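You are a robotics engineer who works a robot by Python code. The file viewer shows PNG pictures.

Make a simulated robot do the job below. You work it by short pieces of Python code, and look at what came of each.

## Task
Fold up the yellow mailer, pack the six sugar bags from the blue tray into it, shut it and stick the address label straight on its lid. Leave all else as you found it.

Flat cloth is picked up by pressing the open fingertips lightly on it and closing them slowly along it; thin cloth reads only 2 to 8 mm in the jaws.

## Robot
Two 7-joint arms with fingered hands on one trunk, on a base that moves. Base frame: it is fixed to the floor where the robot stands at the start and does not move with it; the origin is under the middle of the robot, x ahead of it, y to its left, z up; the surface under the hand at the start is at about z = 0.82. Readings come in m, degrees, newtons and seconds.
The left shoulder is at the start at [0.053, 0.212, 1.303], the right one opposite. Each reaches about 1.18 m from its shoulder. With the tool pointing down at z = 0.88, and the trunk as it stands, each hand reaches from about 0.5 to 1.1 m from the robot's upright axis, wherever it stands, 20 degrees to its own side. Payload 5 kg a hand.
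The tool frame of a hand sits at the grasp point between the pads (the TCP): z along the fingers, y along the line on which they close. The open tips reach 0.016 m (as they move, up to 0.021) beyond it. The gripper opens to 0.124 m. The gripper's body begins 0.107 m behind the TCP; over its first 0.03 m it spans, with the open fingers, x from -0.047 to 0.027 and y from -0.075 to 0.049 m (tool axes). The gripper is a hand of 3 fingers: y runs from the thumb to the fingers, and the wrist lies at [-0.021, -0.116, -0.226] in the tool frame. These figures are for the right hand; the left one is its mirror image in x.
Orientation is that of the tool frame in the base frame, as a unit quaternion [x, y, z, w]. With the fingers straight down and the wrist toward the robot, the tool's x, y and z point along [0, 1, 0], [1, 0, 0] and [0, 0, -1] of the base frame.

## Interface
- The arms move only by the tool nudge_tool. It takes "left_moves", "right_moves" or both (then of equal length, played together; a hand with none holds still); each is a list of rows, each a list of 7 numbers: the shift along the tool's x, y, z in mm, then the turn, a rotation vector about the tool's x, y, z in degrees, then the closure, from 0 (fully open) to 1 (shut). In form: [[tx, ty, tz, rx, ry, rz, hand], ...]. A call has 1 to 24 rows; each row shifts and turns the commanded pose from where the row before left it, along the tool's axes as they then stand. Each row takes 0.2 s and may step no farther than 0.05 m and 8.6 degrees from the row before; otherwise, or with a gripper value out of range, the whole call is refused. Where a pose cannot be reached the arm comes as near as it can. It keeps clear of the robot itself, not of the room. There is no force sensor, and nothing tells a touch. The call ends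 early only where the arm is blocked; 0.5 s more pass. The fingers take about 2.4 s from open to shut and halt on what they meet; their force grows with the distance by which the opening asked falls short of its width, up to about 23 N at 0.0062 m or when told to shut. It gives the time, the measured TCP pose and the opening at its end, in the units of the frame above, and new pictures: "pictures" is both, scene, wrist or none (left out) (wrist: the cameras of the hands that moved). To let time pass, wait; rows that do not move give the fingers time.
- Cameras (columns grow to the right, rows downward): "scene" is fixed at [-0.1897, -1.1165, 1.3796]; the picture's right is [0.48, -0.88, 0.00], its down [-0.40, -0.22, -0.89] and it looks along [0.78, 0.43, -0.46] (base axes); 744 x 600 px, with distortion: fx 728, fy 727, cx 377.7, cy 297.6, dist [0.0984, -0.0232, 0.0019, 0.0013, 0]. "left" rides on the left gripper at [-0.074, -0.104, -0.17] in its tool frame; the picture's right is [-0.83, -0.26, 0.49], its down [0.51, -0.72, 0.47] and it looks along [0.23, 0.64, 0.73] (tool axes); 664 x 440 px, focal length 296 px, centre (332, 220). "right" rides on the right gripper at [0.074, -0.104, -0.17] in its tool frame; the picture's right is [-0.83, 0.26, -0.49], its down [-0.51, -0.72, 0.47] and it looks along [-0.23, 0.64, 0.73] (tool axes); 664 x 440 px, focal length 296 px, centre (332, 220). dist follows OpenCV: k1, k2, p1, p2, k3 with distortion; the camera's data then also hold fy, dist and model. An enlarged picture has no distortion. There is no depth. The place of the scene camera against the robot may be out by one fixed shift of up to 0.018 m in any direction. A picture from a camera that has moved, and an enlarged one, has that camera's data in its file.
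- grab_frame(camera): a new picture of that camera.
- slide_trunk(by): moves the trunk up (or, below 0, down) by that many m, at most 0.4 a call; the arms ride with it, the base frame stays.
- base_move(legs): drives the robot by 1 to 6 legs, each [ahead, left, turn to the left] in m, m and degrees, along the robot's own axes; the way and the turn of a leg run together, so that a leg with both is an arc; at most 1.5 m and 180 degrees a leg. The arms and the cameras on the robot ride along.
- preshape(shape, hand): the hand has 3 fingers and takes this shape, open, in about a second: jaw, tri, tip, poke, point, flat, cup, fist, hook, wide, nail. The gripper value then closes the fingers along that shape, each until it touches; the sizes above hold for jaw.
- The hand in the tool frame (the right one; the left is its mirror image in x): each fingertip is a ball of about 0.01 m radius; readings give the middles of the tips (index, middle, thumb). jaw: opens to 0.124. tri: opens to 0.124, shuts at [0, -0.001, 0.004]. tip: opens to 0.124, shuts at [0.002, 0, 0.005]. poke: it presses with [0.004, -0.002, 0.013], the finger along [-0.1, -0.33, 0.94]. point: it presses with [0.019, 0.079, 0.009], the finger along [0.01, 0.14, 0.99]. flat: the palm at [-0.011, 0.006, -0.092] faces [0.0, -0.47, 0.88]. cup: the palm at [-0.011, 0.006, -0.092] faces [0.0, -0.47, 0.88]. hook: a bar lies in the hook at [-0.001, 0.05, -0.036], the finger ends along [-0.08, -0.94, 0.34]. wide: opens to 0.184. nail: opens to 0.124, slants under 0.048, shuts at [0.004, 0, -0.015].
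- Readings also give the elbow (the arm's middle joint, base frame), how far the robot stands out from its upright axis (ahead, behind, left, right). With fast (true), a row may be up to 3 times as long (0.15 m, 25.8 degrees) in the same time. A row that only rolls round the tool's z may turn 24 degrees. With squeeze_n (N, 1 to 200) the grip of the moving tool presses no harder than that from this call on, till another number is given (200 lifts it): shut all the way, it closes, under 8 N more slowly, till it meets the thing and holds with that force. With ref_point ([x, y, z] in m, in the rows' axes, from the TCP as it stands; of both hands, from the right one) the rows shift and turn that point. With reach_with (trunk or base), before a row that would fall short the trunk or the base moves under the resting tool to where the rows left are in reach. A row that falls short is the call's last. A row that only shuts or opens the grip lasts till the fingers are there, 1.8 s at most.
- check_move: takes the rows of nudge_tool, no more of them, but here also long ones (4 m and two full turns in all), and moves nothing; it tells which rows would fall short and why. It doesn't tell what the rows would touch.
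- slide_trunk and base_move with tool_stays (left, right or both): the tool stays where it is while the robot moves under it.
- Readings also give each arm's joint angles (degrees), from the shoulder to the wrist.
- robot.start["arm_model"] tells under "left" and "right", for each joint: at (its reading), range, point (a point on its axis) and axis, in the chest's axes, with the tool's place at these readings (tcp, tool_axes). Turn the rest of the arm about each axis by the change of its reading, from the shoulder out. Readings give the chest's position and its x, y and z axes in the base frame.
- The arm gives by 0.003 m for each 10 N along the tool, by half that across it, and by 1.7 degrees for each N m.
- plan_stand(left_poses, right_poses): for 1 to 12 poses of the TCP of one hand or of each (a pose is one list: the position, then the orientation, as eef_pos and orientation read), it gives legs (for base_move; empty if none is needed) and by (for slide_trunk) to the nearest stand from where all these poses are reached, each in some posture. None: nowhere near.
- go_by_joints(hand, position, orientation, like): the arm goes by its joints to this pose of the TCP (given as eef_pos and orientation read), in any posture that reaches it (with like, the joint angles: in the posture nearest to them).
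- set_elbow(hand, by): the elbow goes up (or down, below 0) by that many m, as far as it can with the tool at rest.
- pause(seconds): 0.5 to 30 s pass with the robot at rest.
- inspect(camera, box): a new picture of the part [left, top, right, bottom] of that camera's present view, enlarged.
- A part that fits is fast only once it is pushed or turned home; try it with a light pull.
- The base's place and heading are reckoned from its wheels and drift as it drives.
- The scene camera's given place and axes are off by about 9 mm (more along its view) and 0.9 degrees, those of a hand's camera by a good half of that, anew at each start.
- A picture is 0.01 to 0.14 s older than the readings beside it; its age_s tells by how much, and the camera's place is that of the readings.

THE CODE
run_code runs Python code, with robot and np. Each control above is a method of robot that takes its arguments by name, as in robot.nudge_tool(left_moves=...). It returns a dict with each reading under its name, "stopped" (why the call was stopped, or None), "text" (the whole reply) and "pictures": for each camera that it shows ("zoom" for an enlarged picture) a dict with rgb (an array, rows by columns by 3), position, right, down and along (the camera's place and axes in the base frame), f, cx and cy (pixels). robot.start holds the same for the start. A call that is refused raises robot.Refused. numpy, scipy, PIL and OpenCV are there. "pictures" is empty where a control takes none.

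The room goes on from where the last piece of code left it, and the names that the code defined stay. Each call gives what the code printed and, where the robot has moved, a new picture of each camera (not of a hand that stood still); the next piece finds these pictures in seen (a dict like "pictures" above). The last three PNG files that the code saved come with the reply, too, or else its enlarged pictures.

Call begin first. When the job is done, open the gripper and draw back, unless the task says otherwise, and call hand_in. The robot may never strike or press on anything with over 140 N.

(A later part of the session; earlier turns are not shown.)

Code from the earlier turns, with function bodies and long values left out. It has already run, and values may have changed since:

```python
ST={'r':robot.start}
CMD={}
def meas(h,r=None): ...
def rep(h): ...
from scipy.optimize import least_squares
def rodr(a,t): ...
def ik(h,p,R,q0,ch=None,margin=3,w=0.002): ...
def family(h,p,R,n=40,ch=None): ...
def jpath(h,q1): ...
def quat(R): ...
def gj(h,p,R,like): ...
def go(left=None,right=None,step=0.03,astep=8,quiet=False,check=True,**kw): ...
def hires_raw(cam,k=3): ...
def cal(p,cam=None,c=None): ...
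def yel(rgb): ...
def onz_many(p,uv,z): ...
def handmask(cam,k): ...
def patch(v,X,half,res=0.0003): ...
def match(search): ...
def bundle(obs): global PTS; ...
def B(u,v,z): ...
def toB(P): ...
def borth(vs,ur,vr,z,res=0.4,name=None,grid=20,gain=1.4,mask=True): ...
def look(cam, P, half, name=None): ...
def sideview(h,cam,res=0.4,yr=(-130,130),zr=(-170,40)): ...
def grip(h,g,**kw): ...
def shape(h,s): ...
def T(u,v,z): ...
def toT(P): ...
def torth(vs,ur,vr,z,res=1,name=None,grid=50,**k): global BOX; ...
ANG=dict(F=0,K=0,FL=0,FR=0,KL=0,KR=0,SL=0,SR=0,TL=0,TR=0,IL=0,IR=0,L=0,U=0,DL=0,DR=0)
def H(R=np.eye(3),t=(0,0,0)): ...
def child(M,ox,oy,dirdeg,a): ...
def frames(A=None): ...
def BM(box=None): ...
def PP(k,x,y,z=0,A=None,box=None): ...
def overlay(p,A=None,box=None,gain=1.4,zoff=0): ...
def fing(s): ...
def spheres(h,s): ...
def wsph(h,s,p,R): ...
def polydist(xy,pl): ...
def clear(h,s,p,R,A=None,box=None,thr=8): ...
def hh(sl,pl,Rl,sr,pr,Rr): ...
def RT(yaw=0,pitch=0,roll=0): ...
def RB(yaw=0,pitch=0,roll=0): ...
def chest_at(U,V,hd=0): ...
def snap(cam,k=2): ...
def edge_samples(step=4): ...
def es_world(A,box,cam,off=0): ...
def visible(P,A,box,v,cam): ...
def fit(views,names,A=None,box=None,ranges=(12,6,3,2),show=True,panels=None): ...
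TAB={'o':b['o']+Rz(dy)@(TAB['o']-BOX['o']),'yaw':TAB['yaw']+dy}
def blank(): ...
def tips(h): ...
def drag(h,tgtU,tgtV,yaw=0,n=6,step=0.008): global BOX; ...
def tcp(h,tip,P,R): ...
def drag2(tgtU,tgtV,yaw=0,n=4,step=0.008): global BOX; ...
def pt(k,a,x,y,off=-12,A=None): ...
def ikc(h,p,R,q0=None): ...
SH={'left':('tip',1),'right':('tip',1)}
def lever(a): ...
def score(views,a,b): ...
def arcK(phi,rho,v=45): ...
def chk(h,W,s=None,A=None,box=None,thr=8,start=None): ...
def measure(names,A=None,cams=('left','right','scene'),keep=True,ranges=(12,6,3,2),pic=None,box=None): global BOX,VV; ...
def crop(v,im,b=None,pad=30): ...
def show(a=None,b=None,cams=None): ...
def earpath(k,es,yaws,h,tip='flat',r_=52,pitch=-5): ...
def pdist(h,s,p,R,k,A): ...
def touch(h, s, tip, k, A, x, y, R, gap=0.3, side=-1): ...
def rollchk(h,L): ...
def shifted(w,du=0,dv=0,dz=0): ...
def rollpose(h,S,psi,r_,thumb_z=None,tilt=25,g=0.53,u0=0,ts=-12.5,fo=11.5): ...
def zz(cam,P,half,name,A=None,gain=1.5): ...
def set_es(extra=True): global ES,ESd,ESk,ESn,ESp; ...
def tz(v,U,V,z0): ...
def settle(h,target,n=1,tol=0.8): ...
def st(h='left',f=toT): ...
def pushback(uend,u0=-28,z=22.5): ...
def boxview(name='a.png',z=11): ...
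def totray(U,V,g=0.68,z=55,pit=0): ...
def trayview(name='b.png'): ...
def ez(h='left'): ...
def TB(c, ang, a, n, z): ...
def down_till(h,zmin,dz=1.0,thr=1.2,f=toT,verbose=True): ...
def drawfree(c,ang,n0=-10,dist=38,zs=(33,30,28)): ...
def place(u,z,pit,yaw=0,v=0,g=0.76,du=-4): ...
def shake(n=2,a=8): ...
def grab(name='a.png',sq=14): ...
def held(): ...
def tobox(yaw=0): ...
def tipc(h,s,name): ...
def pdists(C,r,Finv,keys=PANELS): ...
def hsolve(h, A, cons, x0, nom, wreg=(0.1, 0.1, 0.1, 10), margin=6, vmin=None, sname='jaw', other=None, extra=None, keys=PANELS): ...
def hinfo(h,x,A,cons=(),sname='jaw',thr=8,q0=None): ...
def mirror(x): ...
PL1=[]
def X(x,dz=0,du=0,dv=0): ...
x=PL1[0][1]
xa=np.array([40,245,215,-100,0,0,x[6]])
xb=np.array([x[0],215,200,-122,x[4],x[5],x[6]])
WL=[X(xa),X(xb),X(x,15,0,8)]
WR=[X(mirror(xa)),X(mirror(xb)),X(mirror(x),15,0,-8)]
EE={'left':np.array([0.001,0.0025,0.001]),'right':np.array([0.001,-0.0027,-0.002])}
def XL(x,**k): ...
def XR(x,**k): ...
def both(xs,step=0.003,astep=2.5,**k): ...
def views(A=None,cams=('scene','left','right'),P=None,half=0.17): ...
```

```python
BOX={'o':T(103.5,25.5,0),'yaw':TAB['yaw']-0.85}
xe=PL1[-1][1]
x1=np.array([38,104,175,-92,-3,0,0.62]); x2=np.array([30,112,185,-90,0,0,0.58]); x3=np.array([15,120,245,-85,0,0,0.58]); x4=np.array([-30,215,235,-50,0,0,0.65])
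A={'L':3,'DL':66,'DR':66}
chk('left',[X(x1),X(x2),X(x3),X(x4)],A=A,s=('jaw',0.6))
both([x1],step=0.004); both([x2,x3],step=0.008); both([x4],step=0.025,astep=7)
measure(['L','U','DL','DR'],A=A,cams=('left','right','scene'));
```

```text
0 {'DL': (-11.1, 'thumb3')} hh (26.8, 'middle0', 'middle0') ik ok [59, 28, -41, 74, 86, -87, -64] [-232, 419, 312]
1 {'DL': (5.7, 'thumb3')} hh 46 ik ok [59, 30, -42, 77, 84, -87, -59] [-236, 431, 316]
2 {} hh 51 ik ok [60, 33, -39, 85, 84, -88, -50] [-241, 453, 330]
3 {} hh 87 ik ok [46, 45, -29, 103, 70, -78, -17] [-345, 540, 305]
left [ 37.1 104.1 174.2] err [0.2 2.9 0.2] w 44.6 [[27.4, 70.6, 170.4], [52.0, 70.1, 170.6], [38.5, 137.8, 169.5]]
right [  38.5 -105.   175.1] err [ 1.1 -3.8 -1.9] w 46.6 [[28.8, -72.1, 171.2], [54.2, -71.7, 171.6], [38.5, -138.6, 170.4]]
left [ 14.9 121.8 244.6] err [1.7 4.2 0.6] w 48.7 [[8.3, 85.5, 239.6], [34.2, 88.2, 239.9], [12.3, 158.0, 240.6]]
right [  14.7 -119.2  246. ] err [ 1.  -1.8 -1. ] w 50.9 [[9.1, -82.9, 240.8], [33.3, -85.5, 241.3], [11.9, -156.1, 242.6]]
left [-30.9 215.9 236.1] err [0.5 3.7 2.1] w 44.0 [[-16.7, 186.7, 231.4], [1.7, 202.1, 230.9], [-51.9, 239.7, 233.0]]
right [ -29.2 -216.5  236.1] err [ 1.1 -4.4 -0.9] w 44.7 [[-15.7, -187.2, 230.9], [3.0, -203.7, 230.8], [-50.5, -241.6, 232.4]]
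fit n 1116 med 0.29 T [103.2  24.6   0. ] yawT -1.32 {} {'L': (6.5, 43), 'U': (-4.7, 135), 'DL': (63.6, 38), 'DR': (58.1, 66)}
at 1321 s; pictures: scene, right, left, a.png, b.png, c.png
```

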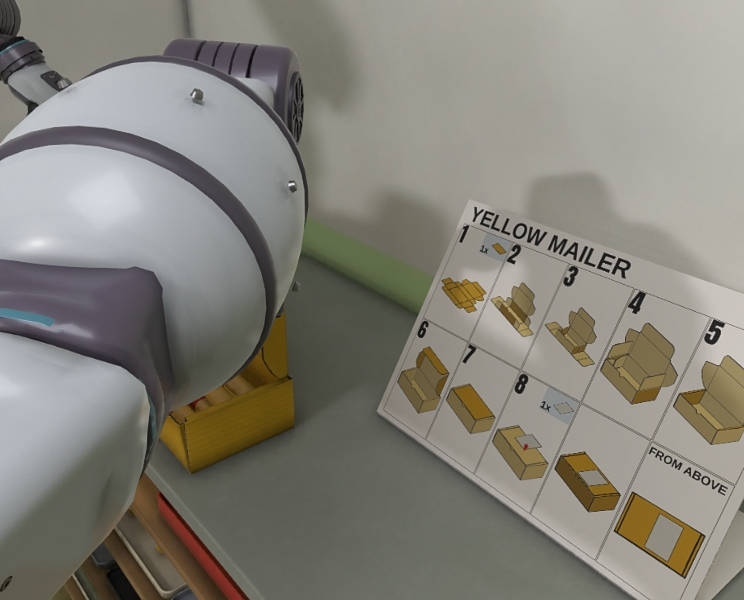

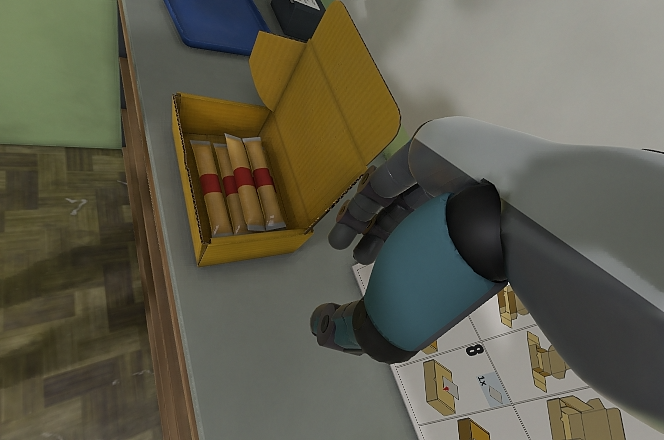

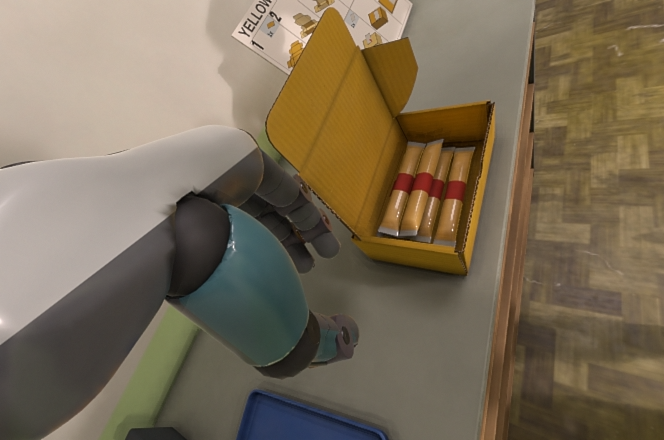

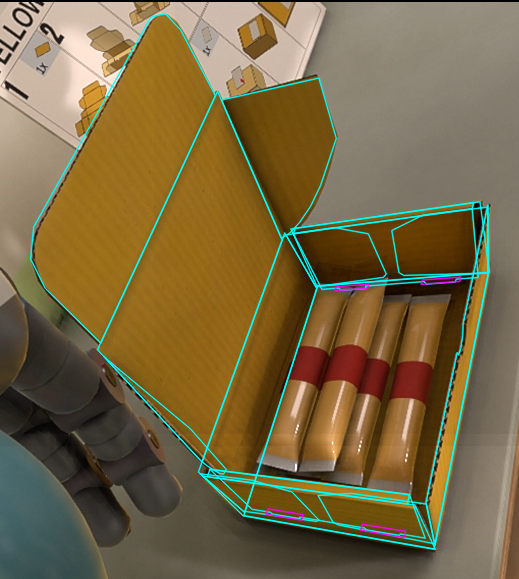

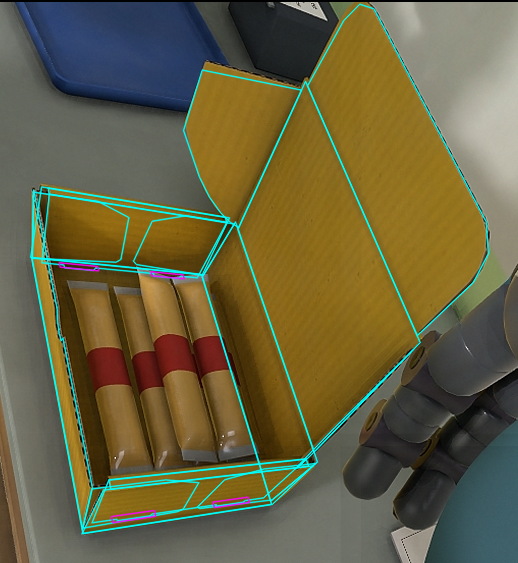

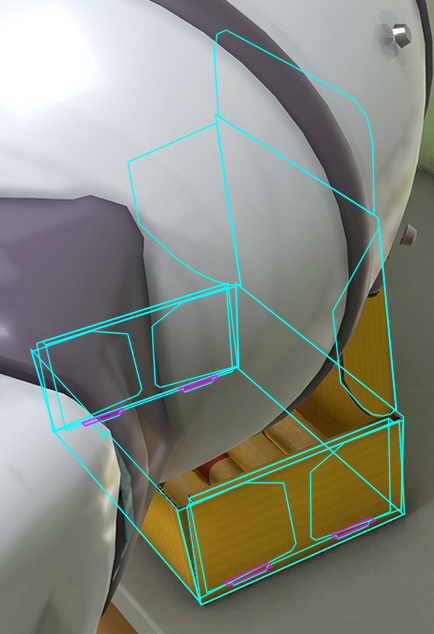

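```python
ANG.update(L=4.5,U=-1,DL=62,DR=60)
def tucksolve(h,A,x0,nom,gapT=0,gapF=0,xT=124,hook=14,wT=0.4,wreg=(0.5,0.08,0.5,8),xF=50,wF=0.1):
    Fm=frames(A); M=BM(); keys=['L','U','DL','DR','F']; Finv={k:np.linalg.inv(M@Fm[k]) for k in keys}
    def f(x):
        p=B(*x[:3]); R=RB(*x[3:6]); s=('jaw',x[6]); C,r,lab=wsph(h,s,p,R); lab=np.array(lab); D=pdists(C,r,Finv,keys); res=[]
        fi=np.char.startswith(lab,'index')|np.char.startswith(lab,'middle'); th=np.char.startswith(lab,'thumb')
        c=tipc(h,s,'thumb'); L=(Finv['L']@np.r_[p+R@c[:3]/1000,1])[:3]
        res+=[wT*(L[0]-xT),0.5*L[1],2*(L[2]-(c[3]+1.5+gapT))]
        res.append(2*(D['U'][fi].min()-gapF))
        for fn in('index','middle'):
            c=tipc(h,s,fn); L=(Finv['U']@np.r_[p+R@c[:3]/1000,1])[:3]
            res+=[max(0,L[2]+11),wF*(L[0]-xF),max(0,L[0]-(65.5-hook+8))]
        res.append(max(0,4-D['U'][~fi].min())); res.append(max(0,5-D['L'][~th].min()))
        for k in('DL','DR','F'): res.append(max(0,10-D[k].min()))
        res+=list(np.array(wreg)*(x[3:]-np.array(nom)))
        return np.array(res)
    s=least_squares(f,x0,x_scale=[1,1,1,1,1,1,0.01],bounds=([-1e3]*6+[0],[1e3]*6+[0.95]),max_nfev=80); return s.x
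x=np.array([90,0,215,0,-35,0,0.6]); PL2=[]
for U in(-2,-1,10,20,30,40,50,60,70,80,90):
    A={'L':np.interp(U,[-1,20,90],[4.5,9,9]),'U':max(U,-1)}
    x=tucksolve('left',A,x,(0,np.interp(U,[0,90],[-40,-80]),0,0.7),gapT=8 if U==-2 else np.interp(U,[-1,20],[4,0]),gapF=5 if U==-2 else 0,xT=np.interp(U,[0,90],[124,112]))
    PL2.append((U,x.copy())); print(U,end=' '); hinfo('left',x,A,[('thumb','L'),('index','U'),('middle','U')])
```

```text
-2 [78.5, 0.0, 228.5, 0.0, -47.9, 0.0] g 0.55 [('thumb', 'L', [125.0, 0.0, 20.0]), ('index', 'U', [46.0, -8.0, -31.0]), ('middle', 'U', [46.0, 15.0, -31.0])] {'L': (8.0, 'thumb3'), 'U': (5.0, 'index1')} ('ok', [18, -17, -6, 106, -17, -33, -1], [-468, 67, 117])
-1 [77.6, -0.0, 228.1, -0.0, -53.3, 0.0] g 0.60 [('thumb', 'L', [124.0, 0.0, 17.0]), ('index', 'U', [46.0, -8.0, -26.0]), ('middle', 'U', [46.0, 15.0, -26.0])] {'L': (4.0, 'thumb3'), 'U': (0.0, 'index1')} ('ok', [16, -20, -4, 105, -12, -24, -8], [-485, 47, 119])
10 [67.6, -0.0, 227.8, -0.0, -64.5, 0.0] g 0.62 [('thumb', 'L', [123.0, -0.0, 14.0]), ('index', 'U', [44.0, -8.0, -27.0]), ('middle', 'U', [43.0, 15.0, -26.0])] {'L': (1.9, 'thumb3'), 'U': (0.0, 'index1')} ('ok', [12, -20, -3, 103, 5, -8, -25], [-512, 48, 114])
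20 [58.6, -0.0, 226.5, 0.0, -75.1, 0.0] g 0.63 [('thumb', 'L', [122.0, 0.0, 13.0]), ('index', 'U', [42.0, -8.0, -27.0]), ('middle', 'U', [42.0, 15.0, -26.0])] {'L': (0.0, 'thumb3'), 'U': (0.0, 'index1')} ('ok', [12, -8, -12, 99, 43, 11, -54], [-512, 136, 90])
30 [53.9, -0.0, 224.9, 0.0, -83.0, 0.0] g 0.64 [('thumb', 'L', [120.0, 0.0, 13.0]), ('index', 'U', [42.0, -8.0, -26.0]), ('middle', 'U', [41.0, 15.0, -26.0])] {'L': (0.0, 'thumb3'), 'U': (0.0, 'index1')} ('ok', [15, 1, -21, 94, 45, 26, -48], [-492, 207, 88])
40 [49.6, -0.0, 222.3, 0.0, -90.7, 0.0] g 0.65 [('thumb', 'L', [119.0, -0.0, 13.0]), ('index', 'U', [41.0, -8.0, -25.0]), ('middle', 'U', [41.0, 15.0, -24.0])] {'L': (0.0, 'thumb3'), 'U': (0.0, 'index1')} ('ok', [18, 6, -27, 89, 42, 39, -42], [-469, 243, 94])
50 [45.7, -0.0, 219.0, 0.1, -98.2, 0.0] g 0.67 [('thumb', 'L', [117.0, 0.0, 13.0]), ('index', 'U', [40.0, -8.0, -24.0]), ('middle', 'U', [40.0, 15.0, -23.0])] {'L': (0.0, 'thumb3'), 'U': (0.0, 'index1')} ('ok', [21, 8, -31, 83, 39, 51, -37], [-446, 259, 102])
60 [45.2, 0.2, 212.6, -0.8, -100.1, -0.8] g 0.70 [('thumb', 'L', [113.0, 0.0, 13.0]), ('index', 'U', [33.0, -8.0, -22.0]), ('middle', 'U', [32.0, 15.0, -22.0])] {'L': (0.2, 'thumb3'), 'U': (0.2, 'index1')} ('ok', [22, 9, -33, 80, 38, 54, -35], [-437, 270, 106])
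70 [46.7, -0.1, 202.7, 0.2, -98.4, -0.1] g 0.72 [('thumb', 'L', [105.0, -0.0, 13.0]), ('index', 'U', [23.0, -8.0, -17.0]), ('middle', 'U', [23.0, 15.0, -17.0])] {'L': (0.6, 'thumb3'), 'U': (0.6, 'index1')} ('ok', [21, 8, -32, 80, 39, 53, -36], [-443, 260, 103])
80 [48.4, -0.1, 196.8, 0.3, -96.7, 0.6] g 0.76 [('thumb', 'L', [101.0, -0.0, 13.0]), ('index', 'U', [16.0, -8.0, -12.0]), ('middle', 'U', [16.0, 15.0, -12.0])] {'L': (0.3, 'thumb3'), 'U': (0.5, 'middle2')} ('ok', [21, 7, -31, 80, 39, 52, -38], [-447, 254, 101])
90 [48.7, -0.1, 198.3, 0.2, -96.8, 0.3] g 0.83 [('thumb', 'L', [107.0, -0.0, 13.0]), ('index', 'U', [13.0, -8.0, -12.0]), ('middle', 'U', [13.0, 15.0, -12.0])] {'L': (0.2, 'thumb3'), 'U': (0.2, 'middle2')} ('ok', [21, 7, -31, 81, 39, 52, -37], [-446, 256, 102])
at 1321 s; pictures: none, as the robot has not moved
```

```python
x=PL2[0][1]
WL=[(B(-40,120,280),RB(-20,-25),0.55),(B(-10,0,275),RB(0,-48),0.55),X(x,45,-8),X(x,12,-2),X(x)]
SH['left']=('jaw',0.55); chk('left',WL)
go(left=WL[:2],step=0.025,astep=7)
EE['left']=meas('left')[0]-CMD['left'][0]; print(toT(ST['r']['left_elbow']))
go(left=[XL(x,dz=45,du=-8)],step=0.015,quiet=True); st('left',toB)
zz('right',B(60,0,230),0.12,'a.png');
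```

```text
0 {} hh 249 ik ok [29, 32, -18, 125, 29, -68, 16] [-407, 456, 186]
1 {} hh 144 ik ok [18, 6, -26, 121, -29, -52, 32] [-465, 246, 95]
2 {} hh 120 ik ok [26, 5, -25, 110, -26, -49, 33] [-404, 237, 115]
3 {} hh 117 ik ok [24, 4, -24, 107, -29, -44, 35] [-417, 235, 110]
4 {'L': (8.0, 'thumb3'), 'U': (5.0, 'index1')} hh 116 ik ok [24, 4, -24, 106, -29, -43, 35] [-421, 233, 109]
left pos [ 0.4054 -0.5446  1.0952] err mm [-0.2  2.4  0.7] rot err [ 0.2 -0.2  0.1] w 0.0544 q [22.5, 13.3, -32.2, 121.5, -29.8, -56.5, 40.9]
[-433.8544  304.344   111.3   ]
left [ 70.8   2.7 274. ] err [1.1 4.8 1.2] w 54.4 [[99.6, -6.3, 297.9], [99.8, 18.0, 299.1], [47.3, 2.5, 243.3]]
at 1327 s; pictures: scene, left, a.png
```

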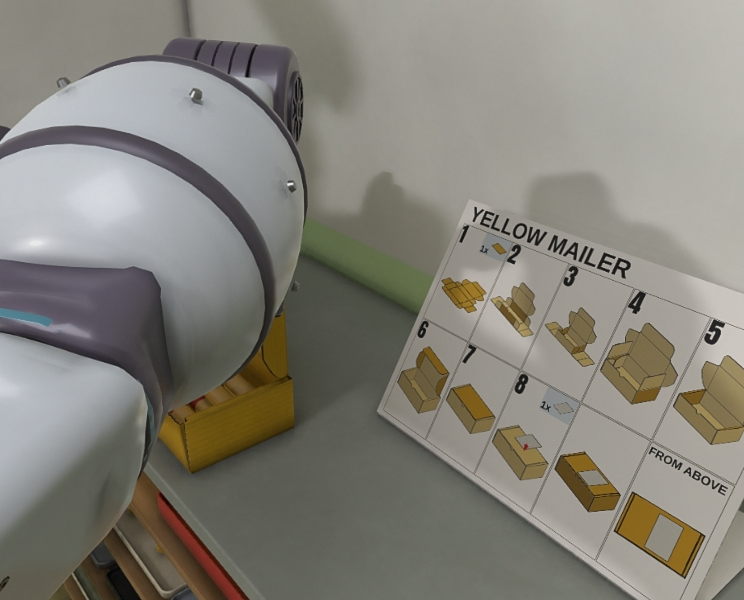

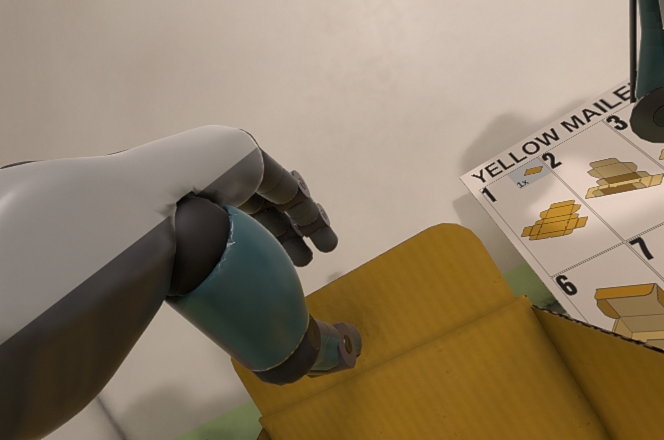

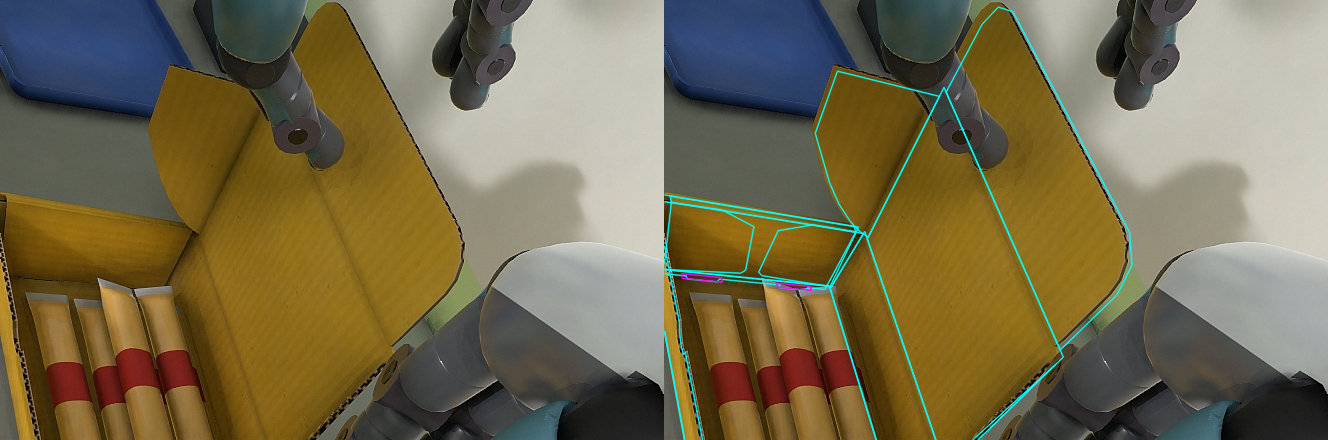

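```python
EE['left']=np.array([0.0005,0.003,0.001])
def one(h,xs,step=0.003,astep=2.5,**k):
    go(**{h:[(XL(x,**k) if h=='left' else XR(x,**k)) for x in xs]},step=step,astep=astep,quiet=True); SH[h]=('jaw',xs[-1][6]); st(h,toB)
one('left',[x],step=0.008,dz=12,du=-2); one('left',[x],step=0.005)
one('left',[p[1] for p in PL2[1:5]]); rep('left')
zz('right',B(30,0,170),0.16,'a.png',A={'L':9,'U':30});
```

```text
left [ 76.2   0.1 241.7] err [0.2 3.2 2.2] w 54.4 [[105.0, -9.1, 265.7], [105.2, 15.2, 266.8], [52.8, -0.0, 211.0]]
left [ 78.5   0.3 228.7] err [0.6 3.3 1.2] w 54.4 [[107.3, -8.8, 252.6], [107.5, 15.5, 253.7], [55.0, 0.2, 198.1]]
left [ 52.3  -0.7 227.7] err [-1.3  3.   3.8] w 46.6 [[61.0, -9.6, 259.7], [61.1, 14.5, 258.7], [51.5, -1.2, 194.8]]
left pos [ 0.4624 -0.5726  1.0472] err mm [-1.3  3.   3.8] rot err [ 0.  -0.1 -0.3] w 0.0466 q [23.7, 15.8, -39.5, 94.5, -105.3, -42.3, 115.1]
at 1333 s; pictures: scene, left, a.png
```

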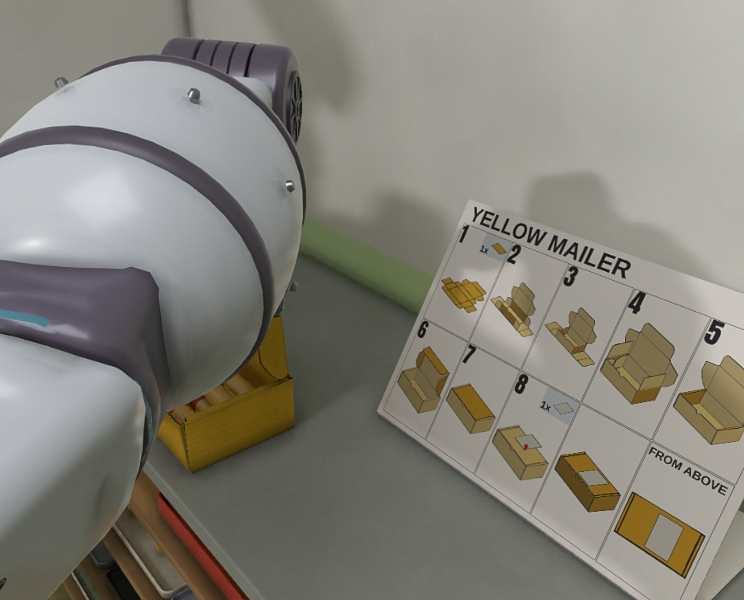

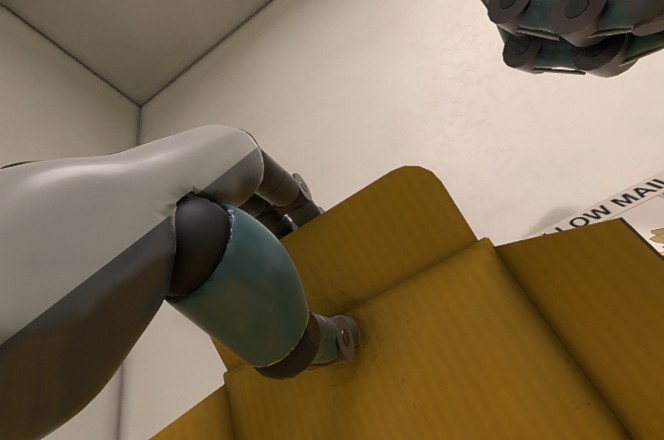

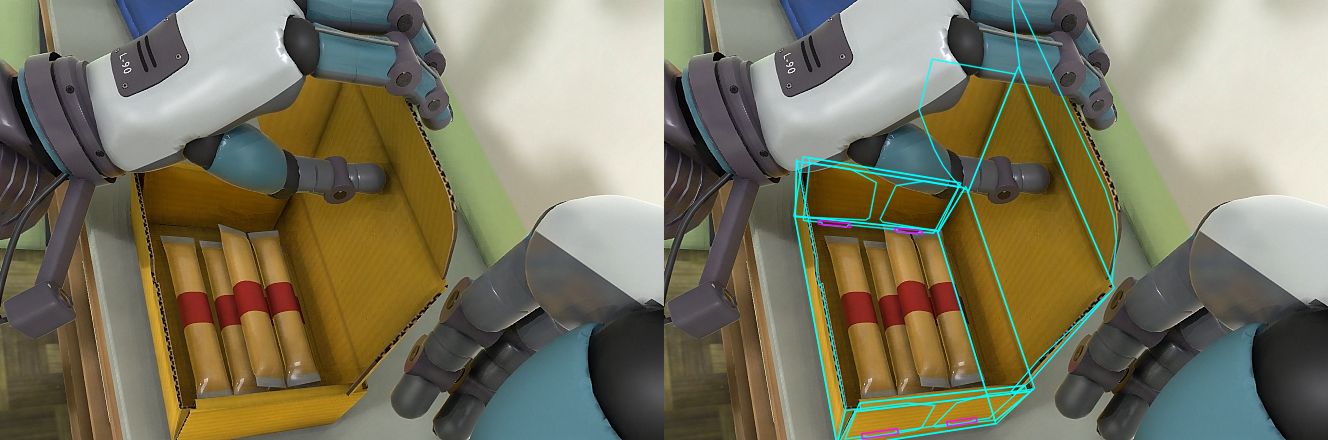

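```python
one('left',[p[1] for p in PL2[5:8]]); rep('left')
zz('right',B(30,0,170),0.16,'a.png',A={'L':9,'U':60});
one('left',[p[1] for p in PL2[8:10]]); rep('left')
zz('right',B(30,0,170),0.16,'b.png',A={'L':9,'U':80});
```

```text
left [ 44.6  -1.2 213.7] err [-0.6  2.   2.1] w 38.1 [[43.6, -11.1, 245.6], [44.8, 14.5, 241.8], [53.2, -1.6, 185.9]]
left pos [ 0.4552 -0.5699  1.0332] err mm [-0.6  2.   2.1] rot err [-0.1 -0.  -0.1] w 0.0381 q [29.8, 17.4, -48.9, 80.5, -123.7, -63.0, 136.1]
left [ 47.5   0.2 198.3] err [-0.2  3.7  2.5] w 27.1 [[50.3, -7.7, 225.3], [50.0, 15.6, 225.6], [53.2, 0.5, 174.2]]
left pos [ 0.4584 -0.5698  1.0178] err mm [-0.2  3.7  2.5] rot err [-0.3 -0.5 -0. ] w 0.0271 q [28.2, 15.6, -46.9, 80.3, -122.5, -61.3, 133.1]
at 1338 s; pictures: scene, left, a.png, b.png
```

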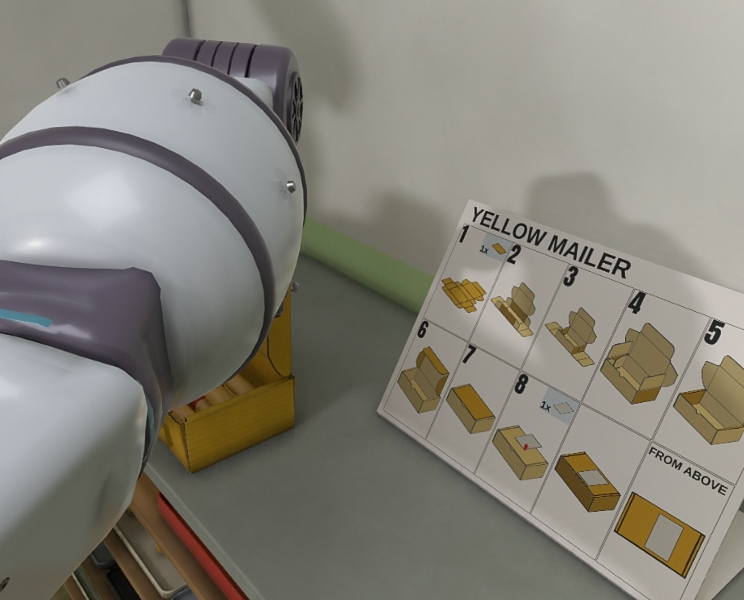

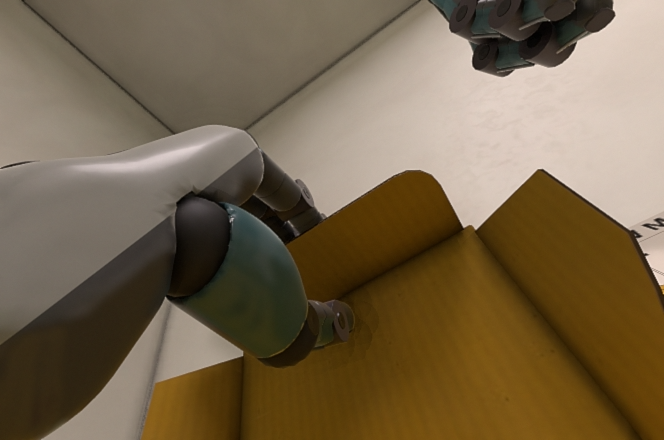

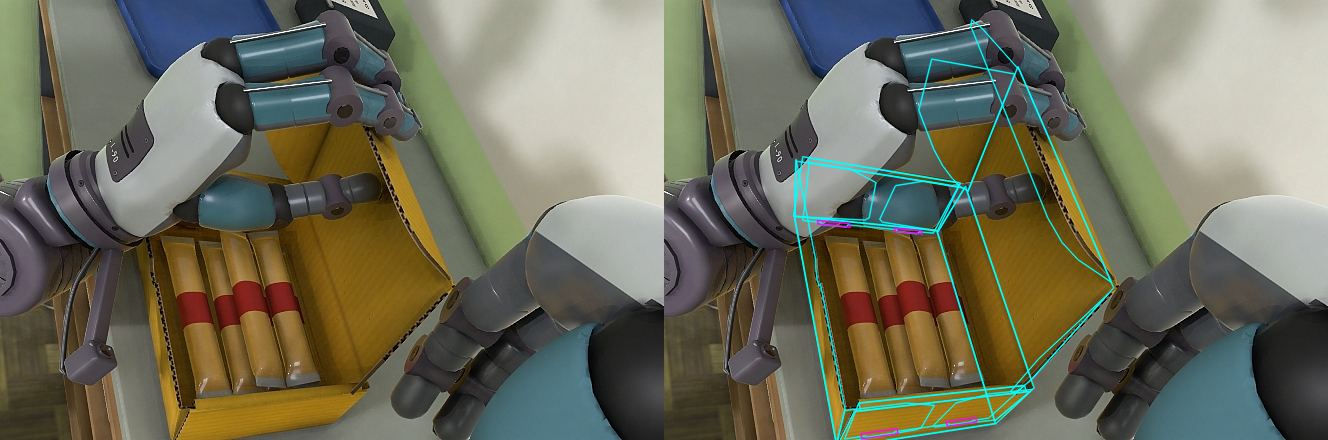

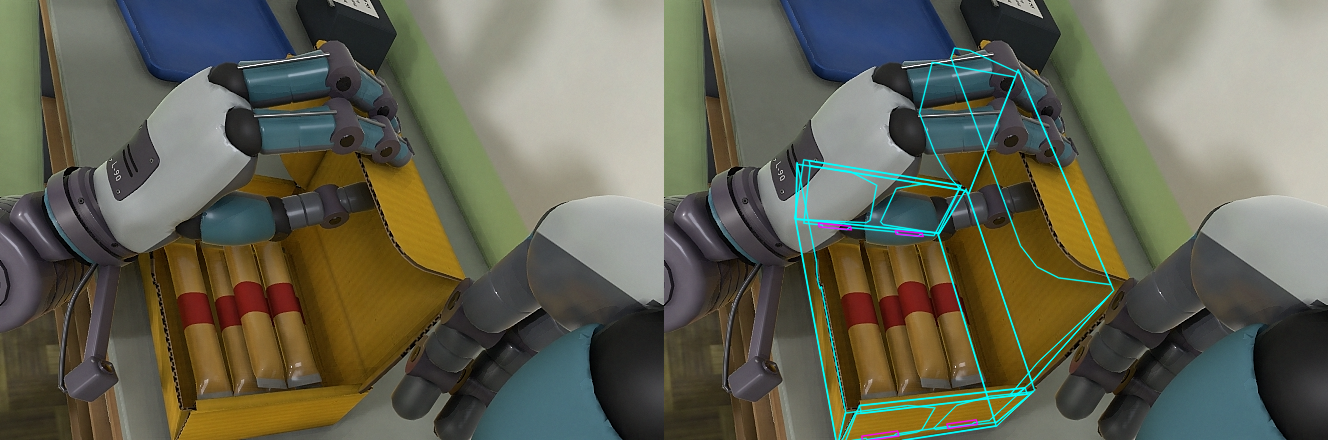

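```python
a,b=measure(['L','U'],A={'L':4,'U':79},cams=('left','right'),keep=False)
for U in (82,88):
    A={'L':6,'U':U}
    x=tucksolve('left',A,PL2[-1][1],(0,-88,0,0.75),gapT=3,xT=95,xF=30,wF=0.5,wT=0.1); print(U,end=' '); hinfo('left',x,A,[('thumb','L'),('index','U'),('middle','U')])
```

```text
fit n 304 med 0.17 T [104.4  26.4   0. ] yawT -1.66 {} {'L': (1.9, 26), 'U': (79.1, 74)}
82 [49.9, -0.0, 201.7, -0.2, -97.4, -0.2] g 0.82 [('thumb', 'L', [110.0, -0.0, 17.0]), ('index', 'U', [21.0, -8.0, -12.0]), ('middle', 'U', [22.0, 15.0, -12.0])] {'L': (4.3, 'thumb3'), 'U': (0.2, 'middle2')} ('ok', [29, 16, -47, 80, -123, -61, 134], [-397, 322, 132])
88 [49.8, -0.0, 199.6, 0.1, -97.1, 0.1] g 0.83 [('thumb', 'L', [108.0, -0.0, 17.0]), ('index', 'U', [20.0, -8.0, -12.0]), ('middle', 'U', [21.0, 15.0, -12.0])] {'L': (4.6, 'thumb3'), 'U': (0.0, 'middle2')} ('ok', [29, 16, -47, 80, -122, -61, 134], [-398, 320, 131])
at 1338 s; pictures: a.png, b.png
```

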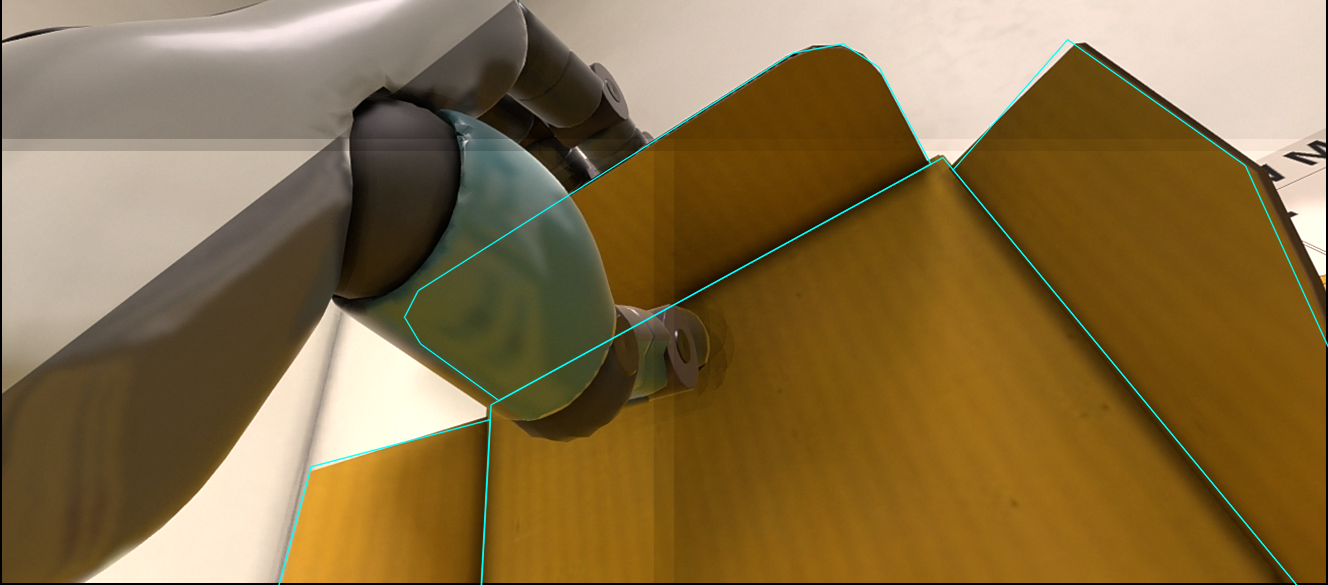

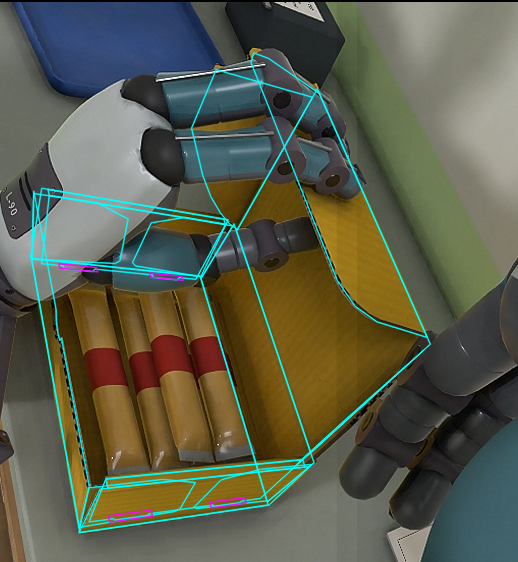

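```python
go(left=[(CMD['left'][0]-[0,0,0.005],None)],step=0.002,quiet=True); st('left',toB)
a,b=measure(['L','U'],A={'L':2,'U':86},cams=('left','right'),keep=False,pic=())
xr1=np.array([42,0,212,0,-92,0,0.55]); xr2=np.array([30,0,225,0,-85,0,0.40]); xr3=np.array([-45,0,245,0,-75,0,0.40]); xr4=np.array([-50,60,260,-10,-45,0,0.5])
chk('left',[X(xr2),X(xr3),X(xr4)],A={'L':3,'U':58},s=('jaw',0.4),start=X(xr1)[:2])
one('left',[xr1,xr2],step=0.004); one('left',[xr3,xr4],step=0.015,astep=5)
one('left',[x4],step=0.025,astep=7)
measure(['L','U','DL','DR'],A={'L':3,'U':58},cams=('left','right'));
```

```text
left [ 47.7  -0.8 195.2] err [-0.4  2.7  4.4] w 31.3 [[49.4, -9.9, 220.6], [48.6, 13.7, 220.9], [53.8, -0.9, 171.4]]
fit n 316 med 0.29 T [104.2  26.4   0. ] yawT -1.74 {} {'L': (2.0, 49), 'U': (89.4, 70)}
0 {} hh 139 ik ok [23, 17, -41, 96, -107, -46, 116] [-443, 332, 117]
1 {} hh 139 ik ok [15, 20, -40, 113, -85, -42, 91] [-503, 353, 107]
2 {} hh 151 ik ok [34, 43, -48, 128, -18, -55, 65] [-405, 522, 241]
left [ 30.    1.4 226.1] err [1.  4.3 2.1] w 72.0 [[38.6, -6.2, 271.5], [38.7, 17.4, 272.7], [28.5, 1.1, 178.7]]
left [-50.6  59.8 259.3] err [-0.1  3.1  0.3] w 61.9 [[-20.1, 45.8, 284.2], [-16.5, 70.0, 285.0], [-77.8, 65.9, 227.2]]
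left [-30.1 216.1 234.1] err [0.8 4.  0.1] w 43.1 [[-17.1, 186.6, 229.4], [1.7, 201.9, 229.7], [-50.6, 240.7, 230.9]]
fit n 806 med 0.11 T [103.2  26.3   0. ] yawT -1.34 {} {'L': (2.4, 25), 'U': (58.2, 19), 'DL': (60.6, 34), 'DR': (56.8, 49)}
at 1347 s; pictures: scene, left, a.png, b.png
```

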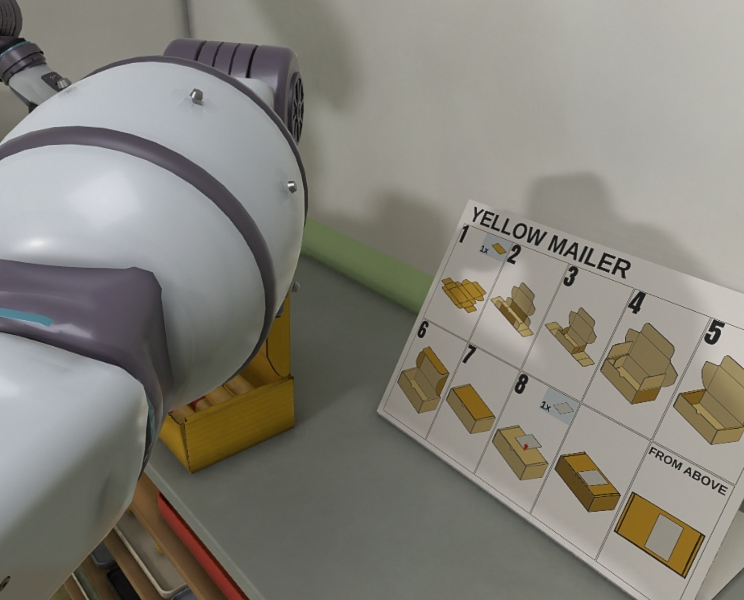

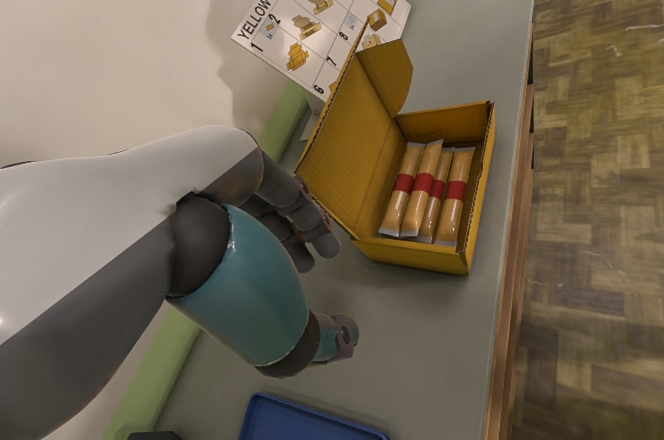

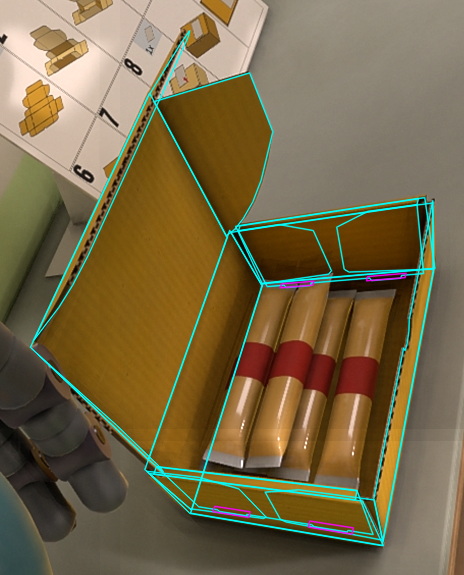

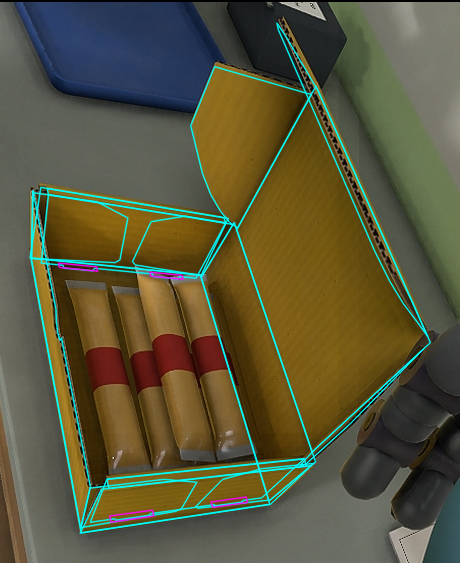

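```python
ANG.update(DL=60,DR=59); BOX={'o':T(103.4,26,0),'yaw':TAB['yaw']-1.35}
x=np.array([70,110,180,-55,0,0,0.55]); PL3=[]
for L,D,gt,gf in [(2.4,59,7,9),(2.4,59,0,5),(2.4,70,0,4),(2.4,82,0,2),(2.4,94,0,0),(10,94,0,0),(20,94,0,0),(30,94,0,0),(40,94,0,0),(50,93,0,0),(58,90,0,0)]:
    A={'L':L,'DL':D,'DR':D}
    cons=[('thumb','DL',np.interp(L,[2,58],[36,30]),-np.interp(L,[2,58],[101,93]),-1,gt,0.5,0.5),('index','L',np.interp(L,[2,58],[112,100]),70,-1,gf,0.3,0.1)]
    x=hsolve('left',A,cons,x,(-55,np.interp(L,[0,58],[-5,-30]),0,0.55),wreg=(0.08,0.05,0.1,15),vmin=14); PL3.append((A,x.copy()))
    print(L,D,end=' '); hinfo('left',x,A,cons+[('middle','L')]); print('   R',ikc('right',B(*mirror(x)[:3]),RB(*mirror(x)[3:6])))
```

```text
2.4 59 [82.7, 108.4, 183.0, -52.5, -7.5, -0.0] g 0.53 [('thumb', 'DL', [36.0, -101.0, -19.0]), ('index', 'L', [112.0, 72.0, -20.0]), ('middle', 'L', [112.0, 87.0, -39.0])] {'DL': (7.0, 'thumb3')} ('ok', [64, 39, -58, 84, 79, -54, -22], [-255, 493, 360])
   R ('ok', [65, 38, -61, 87, 73, -52, -12], [-242, -477, 360])
2.4 59 [78.8, 103.9, 183.2, -51.5, -7.8, -0.0] g 0.55 [('thumb', 'DL', [36.0, -101.0, -13.0]), ('index', 'L', [112.0, 69.0, -16.0]), ('middle', 'L', [112.0, 84.0, -34.0])] {'L': (5.0, 'index2'), 'U': (7.5, 'index1'), 'DL': (0.0, 'thumb3')} ('ok', [63, 40, -58, 85, 78, -53, -20], [-258, 495, 359])
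   R ('ok', [65, 38, -61, 88, 71, -52, -10], [-244, -478, 359])
2.4 70 [75.5, 100.5, 183.4, -47.6, -7.7, 0.0] g 0.55 [('thumb', 'DL', [36.0, -101.0, -13.0]), ('index', 'L', [112.0, 67.0, -15.0]), ('middle', 'L', [112.0, 83.0, -32.0])] {'L': (4.0, 'index2'), 'U': (6.9, 'index1'), 'DL': (0.0, 'thumb3')} ('ok', [63, 40, -58, 88, 73, -53, -13], [-261, 499, 357])
   R ('ok', [64, 38, -61, 90, 66, -52, -3], [-247, -480, 356])
2.4 82 [72.3, 96.1, 183.3, -44.2, -7.5, -1.4] g 0.57 [('thumb', 'DL', [36.0, -101.0, -13.0]), ('index', 'L', [112.0, 64.0, -14.0]), ('middle', 'L', [112.0, 81.0, -29.0])] {'L': (2.0, 'index2'), 'U': (5.9, 'index1'), 'DL': (0.0, 'thumb3')} ('ok', [63, 40, -58, 89, 70, -53, -7], [-263, 499, 355])
   R ('ok', [64, 38, -61, 91, 63, -52, 3], [-248, -478, 353])
2.4 94 [69.9, 91.2, 183.0, -41.1, -7.0, -4.9] g 0.59 [('thumb', 'DL', [36.0, -101.0, -13.0]), ('index', 'L', [111.0, 61.0, -12.0]), ('middle', 'L', [110.0, 79.0, -27.0])] {'L': (0.0, 'index2'), 'U': (5.8, 'index1'), 'DL': (0.0, 'thumb3')} ('ok', [62, 40, -58, 89, 71, -53, -4], [-262, 497, 353])
   R ('ok', [63, 37, -60, 91, 64, -53, 6], [-247, -476, 350])
10 94 [55.9, 90.7, 180.1, -43.1, -12.6, -0.7] g 0.59 [('thumb', 'DL', [35.0, -100.0, -13.0]), ('index', 'L', [110.0, 60.0, -12.0]), ('middle', 'L', [108.0, 77.0, -27.0])] {'L': (0.0, 'index2'), 'U': (6.0, 'index1'), 'DL': (0.0, 'thumb3')} ('ok', [58, 43, -56, 94, 66, -47, -4], [-288, 514, 339])
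   R ('ok', [59, 40, -58, 96, 58, -48, 7], [-271, -492, 334])
20 94 [39.0, 90.9, 173.2, -45.6, -18.6, -0.0] g 0.59 [('thumb', 'DL', [34.0, -98.0, -13.0]), ('index', 'L', [108.0, 60.0, -12.0]), ('middle', 'L', [104.0, 77.0, -27.0])] {'L': (0.0, 'index2'), 'DL': (0.0, 'thumb3')} ('ok', [54, 45, -54, 97, 69, -40, -9], [-316, 531, 326])
   R ('ok', [54, 42, -56, 100, 57, -41, 4], [-299, -507, 317])
30 94 [24.0, 91.1, 163.5, -48.8, -23.8, -0.1] g 0.60 [('thumb', 'DL', [33.0, -97.0, -13.0]), ('index', 'L', [106.0, 60.0, -12.0]), ('middle', 'L', [99.0, 76.0, -27.0])] {'L': (0.0, 'index2'), 'DL': (0.0, 'thumb3')} ('ok', [50, 47, -53, 98, 76, -34, -18], [-338, 543, 318])
   R ('ok', [51, 44, -55, 101, 62, -34, -3], [-322, -521, 308])
40 94 [11.2, 91.6, 151.5, -52.4, -28.7, -0.2] g 0.61 [('thumb', 'DL', [32.0, -96.0, -13.0]), ('index', 'L', [104.0, 61.0, -12.0]), ('middle', 'L', [93.0, 75.0, -26.0])] {'L': (0.0, 'index2'), 'DL': (0.0, 'thumb3')} ('ok', [45, 47, -49, 97, 88, -31, -34], [-359, 543, 298])
   R ('ok', [49, 46, -56, 100, 72, -26, -15], [-338, -532, 305])
50 93 [1.0, 92.3, 137.8, -57.3, -32.4, -0.2] g 0.62 [('thumb', 'DL', [31.0, -94.0, -13.0]), ('index', 'L', [102.0, 62.0, -12.0]), ('middle', 'L', [88.0, 74.0, -25.0])] {'L': (0.0, 'index2'), 'DL': (0.0, 'thumb3')} ('ok', [38, 43, -40, 95, 98, -36, -51], [-380, 524, 260])
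   R ('ok', [43, 44, -50, 98, 88, -27, -37], [-359, -522, 275])
58 90 [-4.9, 93.5, 126.1, -62.2, -34.1, -0.2] g 0.62 [('thumb', 'DL', [30.0, -93.0, -13.0]), ('index', 'L', [100.0, 63.0, -12.0]), ('middle', 'L', [83.0, 74.0, -23.0])] {'L': (0.0, 'index2'), 'DL': (0.0, 'thumb3')} ('ok', [35, 40, -35, 91, 104, -43, -61], [-385, 505, 238])
   R ('ok', [37, 40, -41, 95, 97, -35, -52], [-374, -498, 240])
at 1347 s; pictures: none, as the robot has not moved
```

```python
x=PL3[0][1].copy(); PL3=PL3[:5]; xx=PL3[-1][1]
for L,D in [(10,94),(20,94),(30,94),(40,94),(50,93),(58,91)]:
    A={'L':L,'DL':D,'DR':D}
    cons=[('thumb','DL',np.interp(L,[2,58],[36,35]),-np.interp(L,[2,58],[101,93]),-1,0,0.5,0.5),('index','L',np.interp(L,[2,58],[112,102]),70,-1,0,0.3,0.1)]
    xx=hsolve('left',A,cons,xx,(-50,np.interp(L,[0,58],[-5,-32]),0,0.58),wreg=(0.08,0.05,0.1,15),vmin=14); PL3.append((A,xx.copy()))
hinfo('left',xx,A,cons)
xa=x+np.array([-45,70,85,0,0,0,0]); xb=x+np.array([3,12,80,0,0,0,0]); xc=x+np.array([2,3,20,0,0,0,0])
SH['left']=SH['right']=('jaw',x[6])
chk('left',[X(xa),X(xb),X(xc),X(x)]); chk('right',[X(mirror(xa)),X(mirror(xb)),X(mirror(xc)),X(mirror(x))])
both([xa,xb],step=0.02,astep=6)
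for h in('left','right'): EE[h]=meas(h)[0]-CMD[h][0]
both([xc],step=0.01); both([x],step=0.005)
for h in('left','right'): EE[h]=0.5*EE[h]+0.5*(meas(h)[0]-CMD[h][0])
print(EE)
views()
```

```text
[-7.6, 95.9, 124.3, -58.1, -39.7, -0.3] g 0.62 [('thumb', 'DL', [35.0, -93.0, -13.0]), ('index', 'L', [102.0, 67.0, -12.0])] {'L': (0.0, 'index2'), 'DL': (0.0, 'thumb3')} ('ok', [29, 38, -28, 93, 105, -40, -64], [-415, 491, 209])
0 {} hh 291 ik ok [65, 49, -53, 94, 85, -60, -21] [-296, 557, 399]
1 {} hh 246 ik ok [69, 41, -56, 86, 82, -60, -20] [-246, 504, 393]
2 {} hh 237 ik ok [65, 40, -57, 85, 80, -56, -22] [-252, 496, 368]
3 {'DL': (7.6, 'thumb3')} hh 237 ik ok [64, 39, -57, 84, 79, -54, -22] [-255, 493, 360]
0 {} hh 288 ik ok [67, 48, -57, 98, 79, -58, -11] [-283, -545, 400]
1 {} hh 244 ik ok [70, 39, -59, 89, 76, -58, -11] [-233, -488, 394]
2 {} hh 234 ik ok [66, 38, -60, 87, 74, -54, -12] [-240, -479, 368]
3 {'DR': (7.0, 'thumb3')} hh 234 ik ok [65, 38, -61, 87, 73, -52, -12] [-243, -477, 360]
left [ 86.1 120.7 263.9] err [1.  3.1 1.9] w 56.6 [[103.2, 85.1, 264.1], [122.1, 99.3, 264.6], [62.2, 151.6, 256.4]]
right [  84.5 -122.2  263.6] err [-0.9 -3.9 -1.4] w 57.1 [[101.9, -85.1, 263.6], [120.8, -100.8, 263.4], [61.8, -152.9, 255.3]]
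left [ 84.2 110.8 203.2] err [0.3 2.7 2. ] w 56.6 [[101.3, 75.3, 203.4], [120.2, 89.4, 203.9], [60.3, 141.7, 195.7]]
right [  85.2 -110.5  205.4] err [-0.  -3.2  0.9] w 57.1 [[102.6, -73.3, 205.4], [121.6, -89.1, 205.2], [62.5, -141.1, 197.1]]
left [ 82.5 108.1 181.3] err [0.7 2.9 0.1] w 56.6 [[99.6, 72.5, 181.5], [118.5, 86.7, 181.9], [58.5, 139.0, 173.9]]
right [  82.5 -107.6  185. ] err [-0.7 -3.   0.5] w 57.1 [[99.9, -70.5, 185.0], [118.9, -86.2, 184.8], [59.8, -138.3, 176.7]]
{'left': array([0.0008, 0.003 , 0.001 ]), 'right': array([-0.0008, -0.0034, -0.0005])}
at 1354 s; pictures: scene, right, left, a.png, b.png, c.png
```

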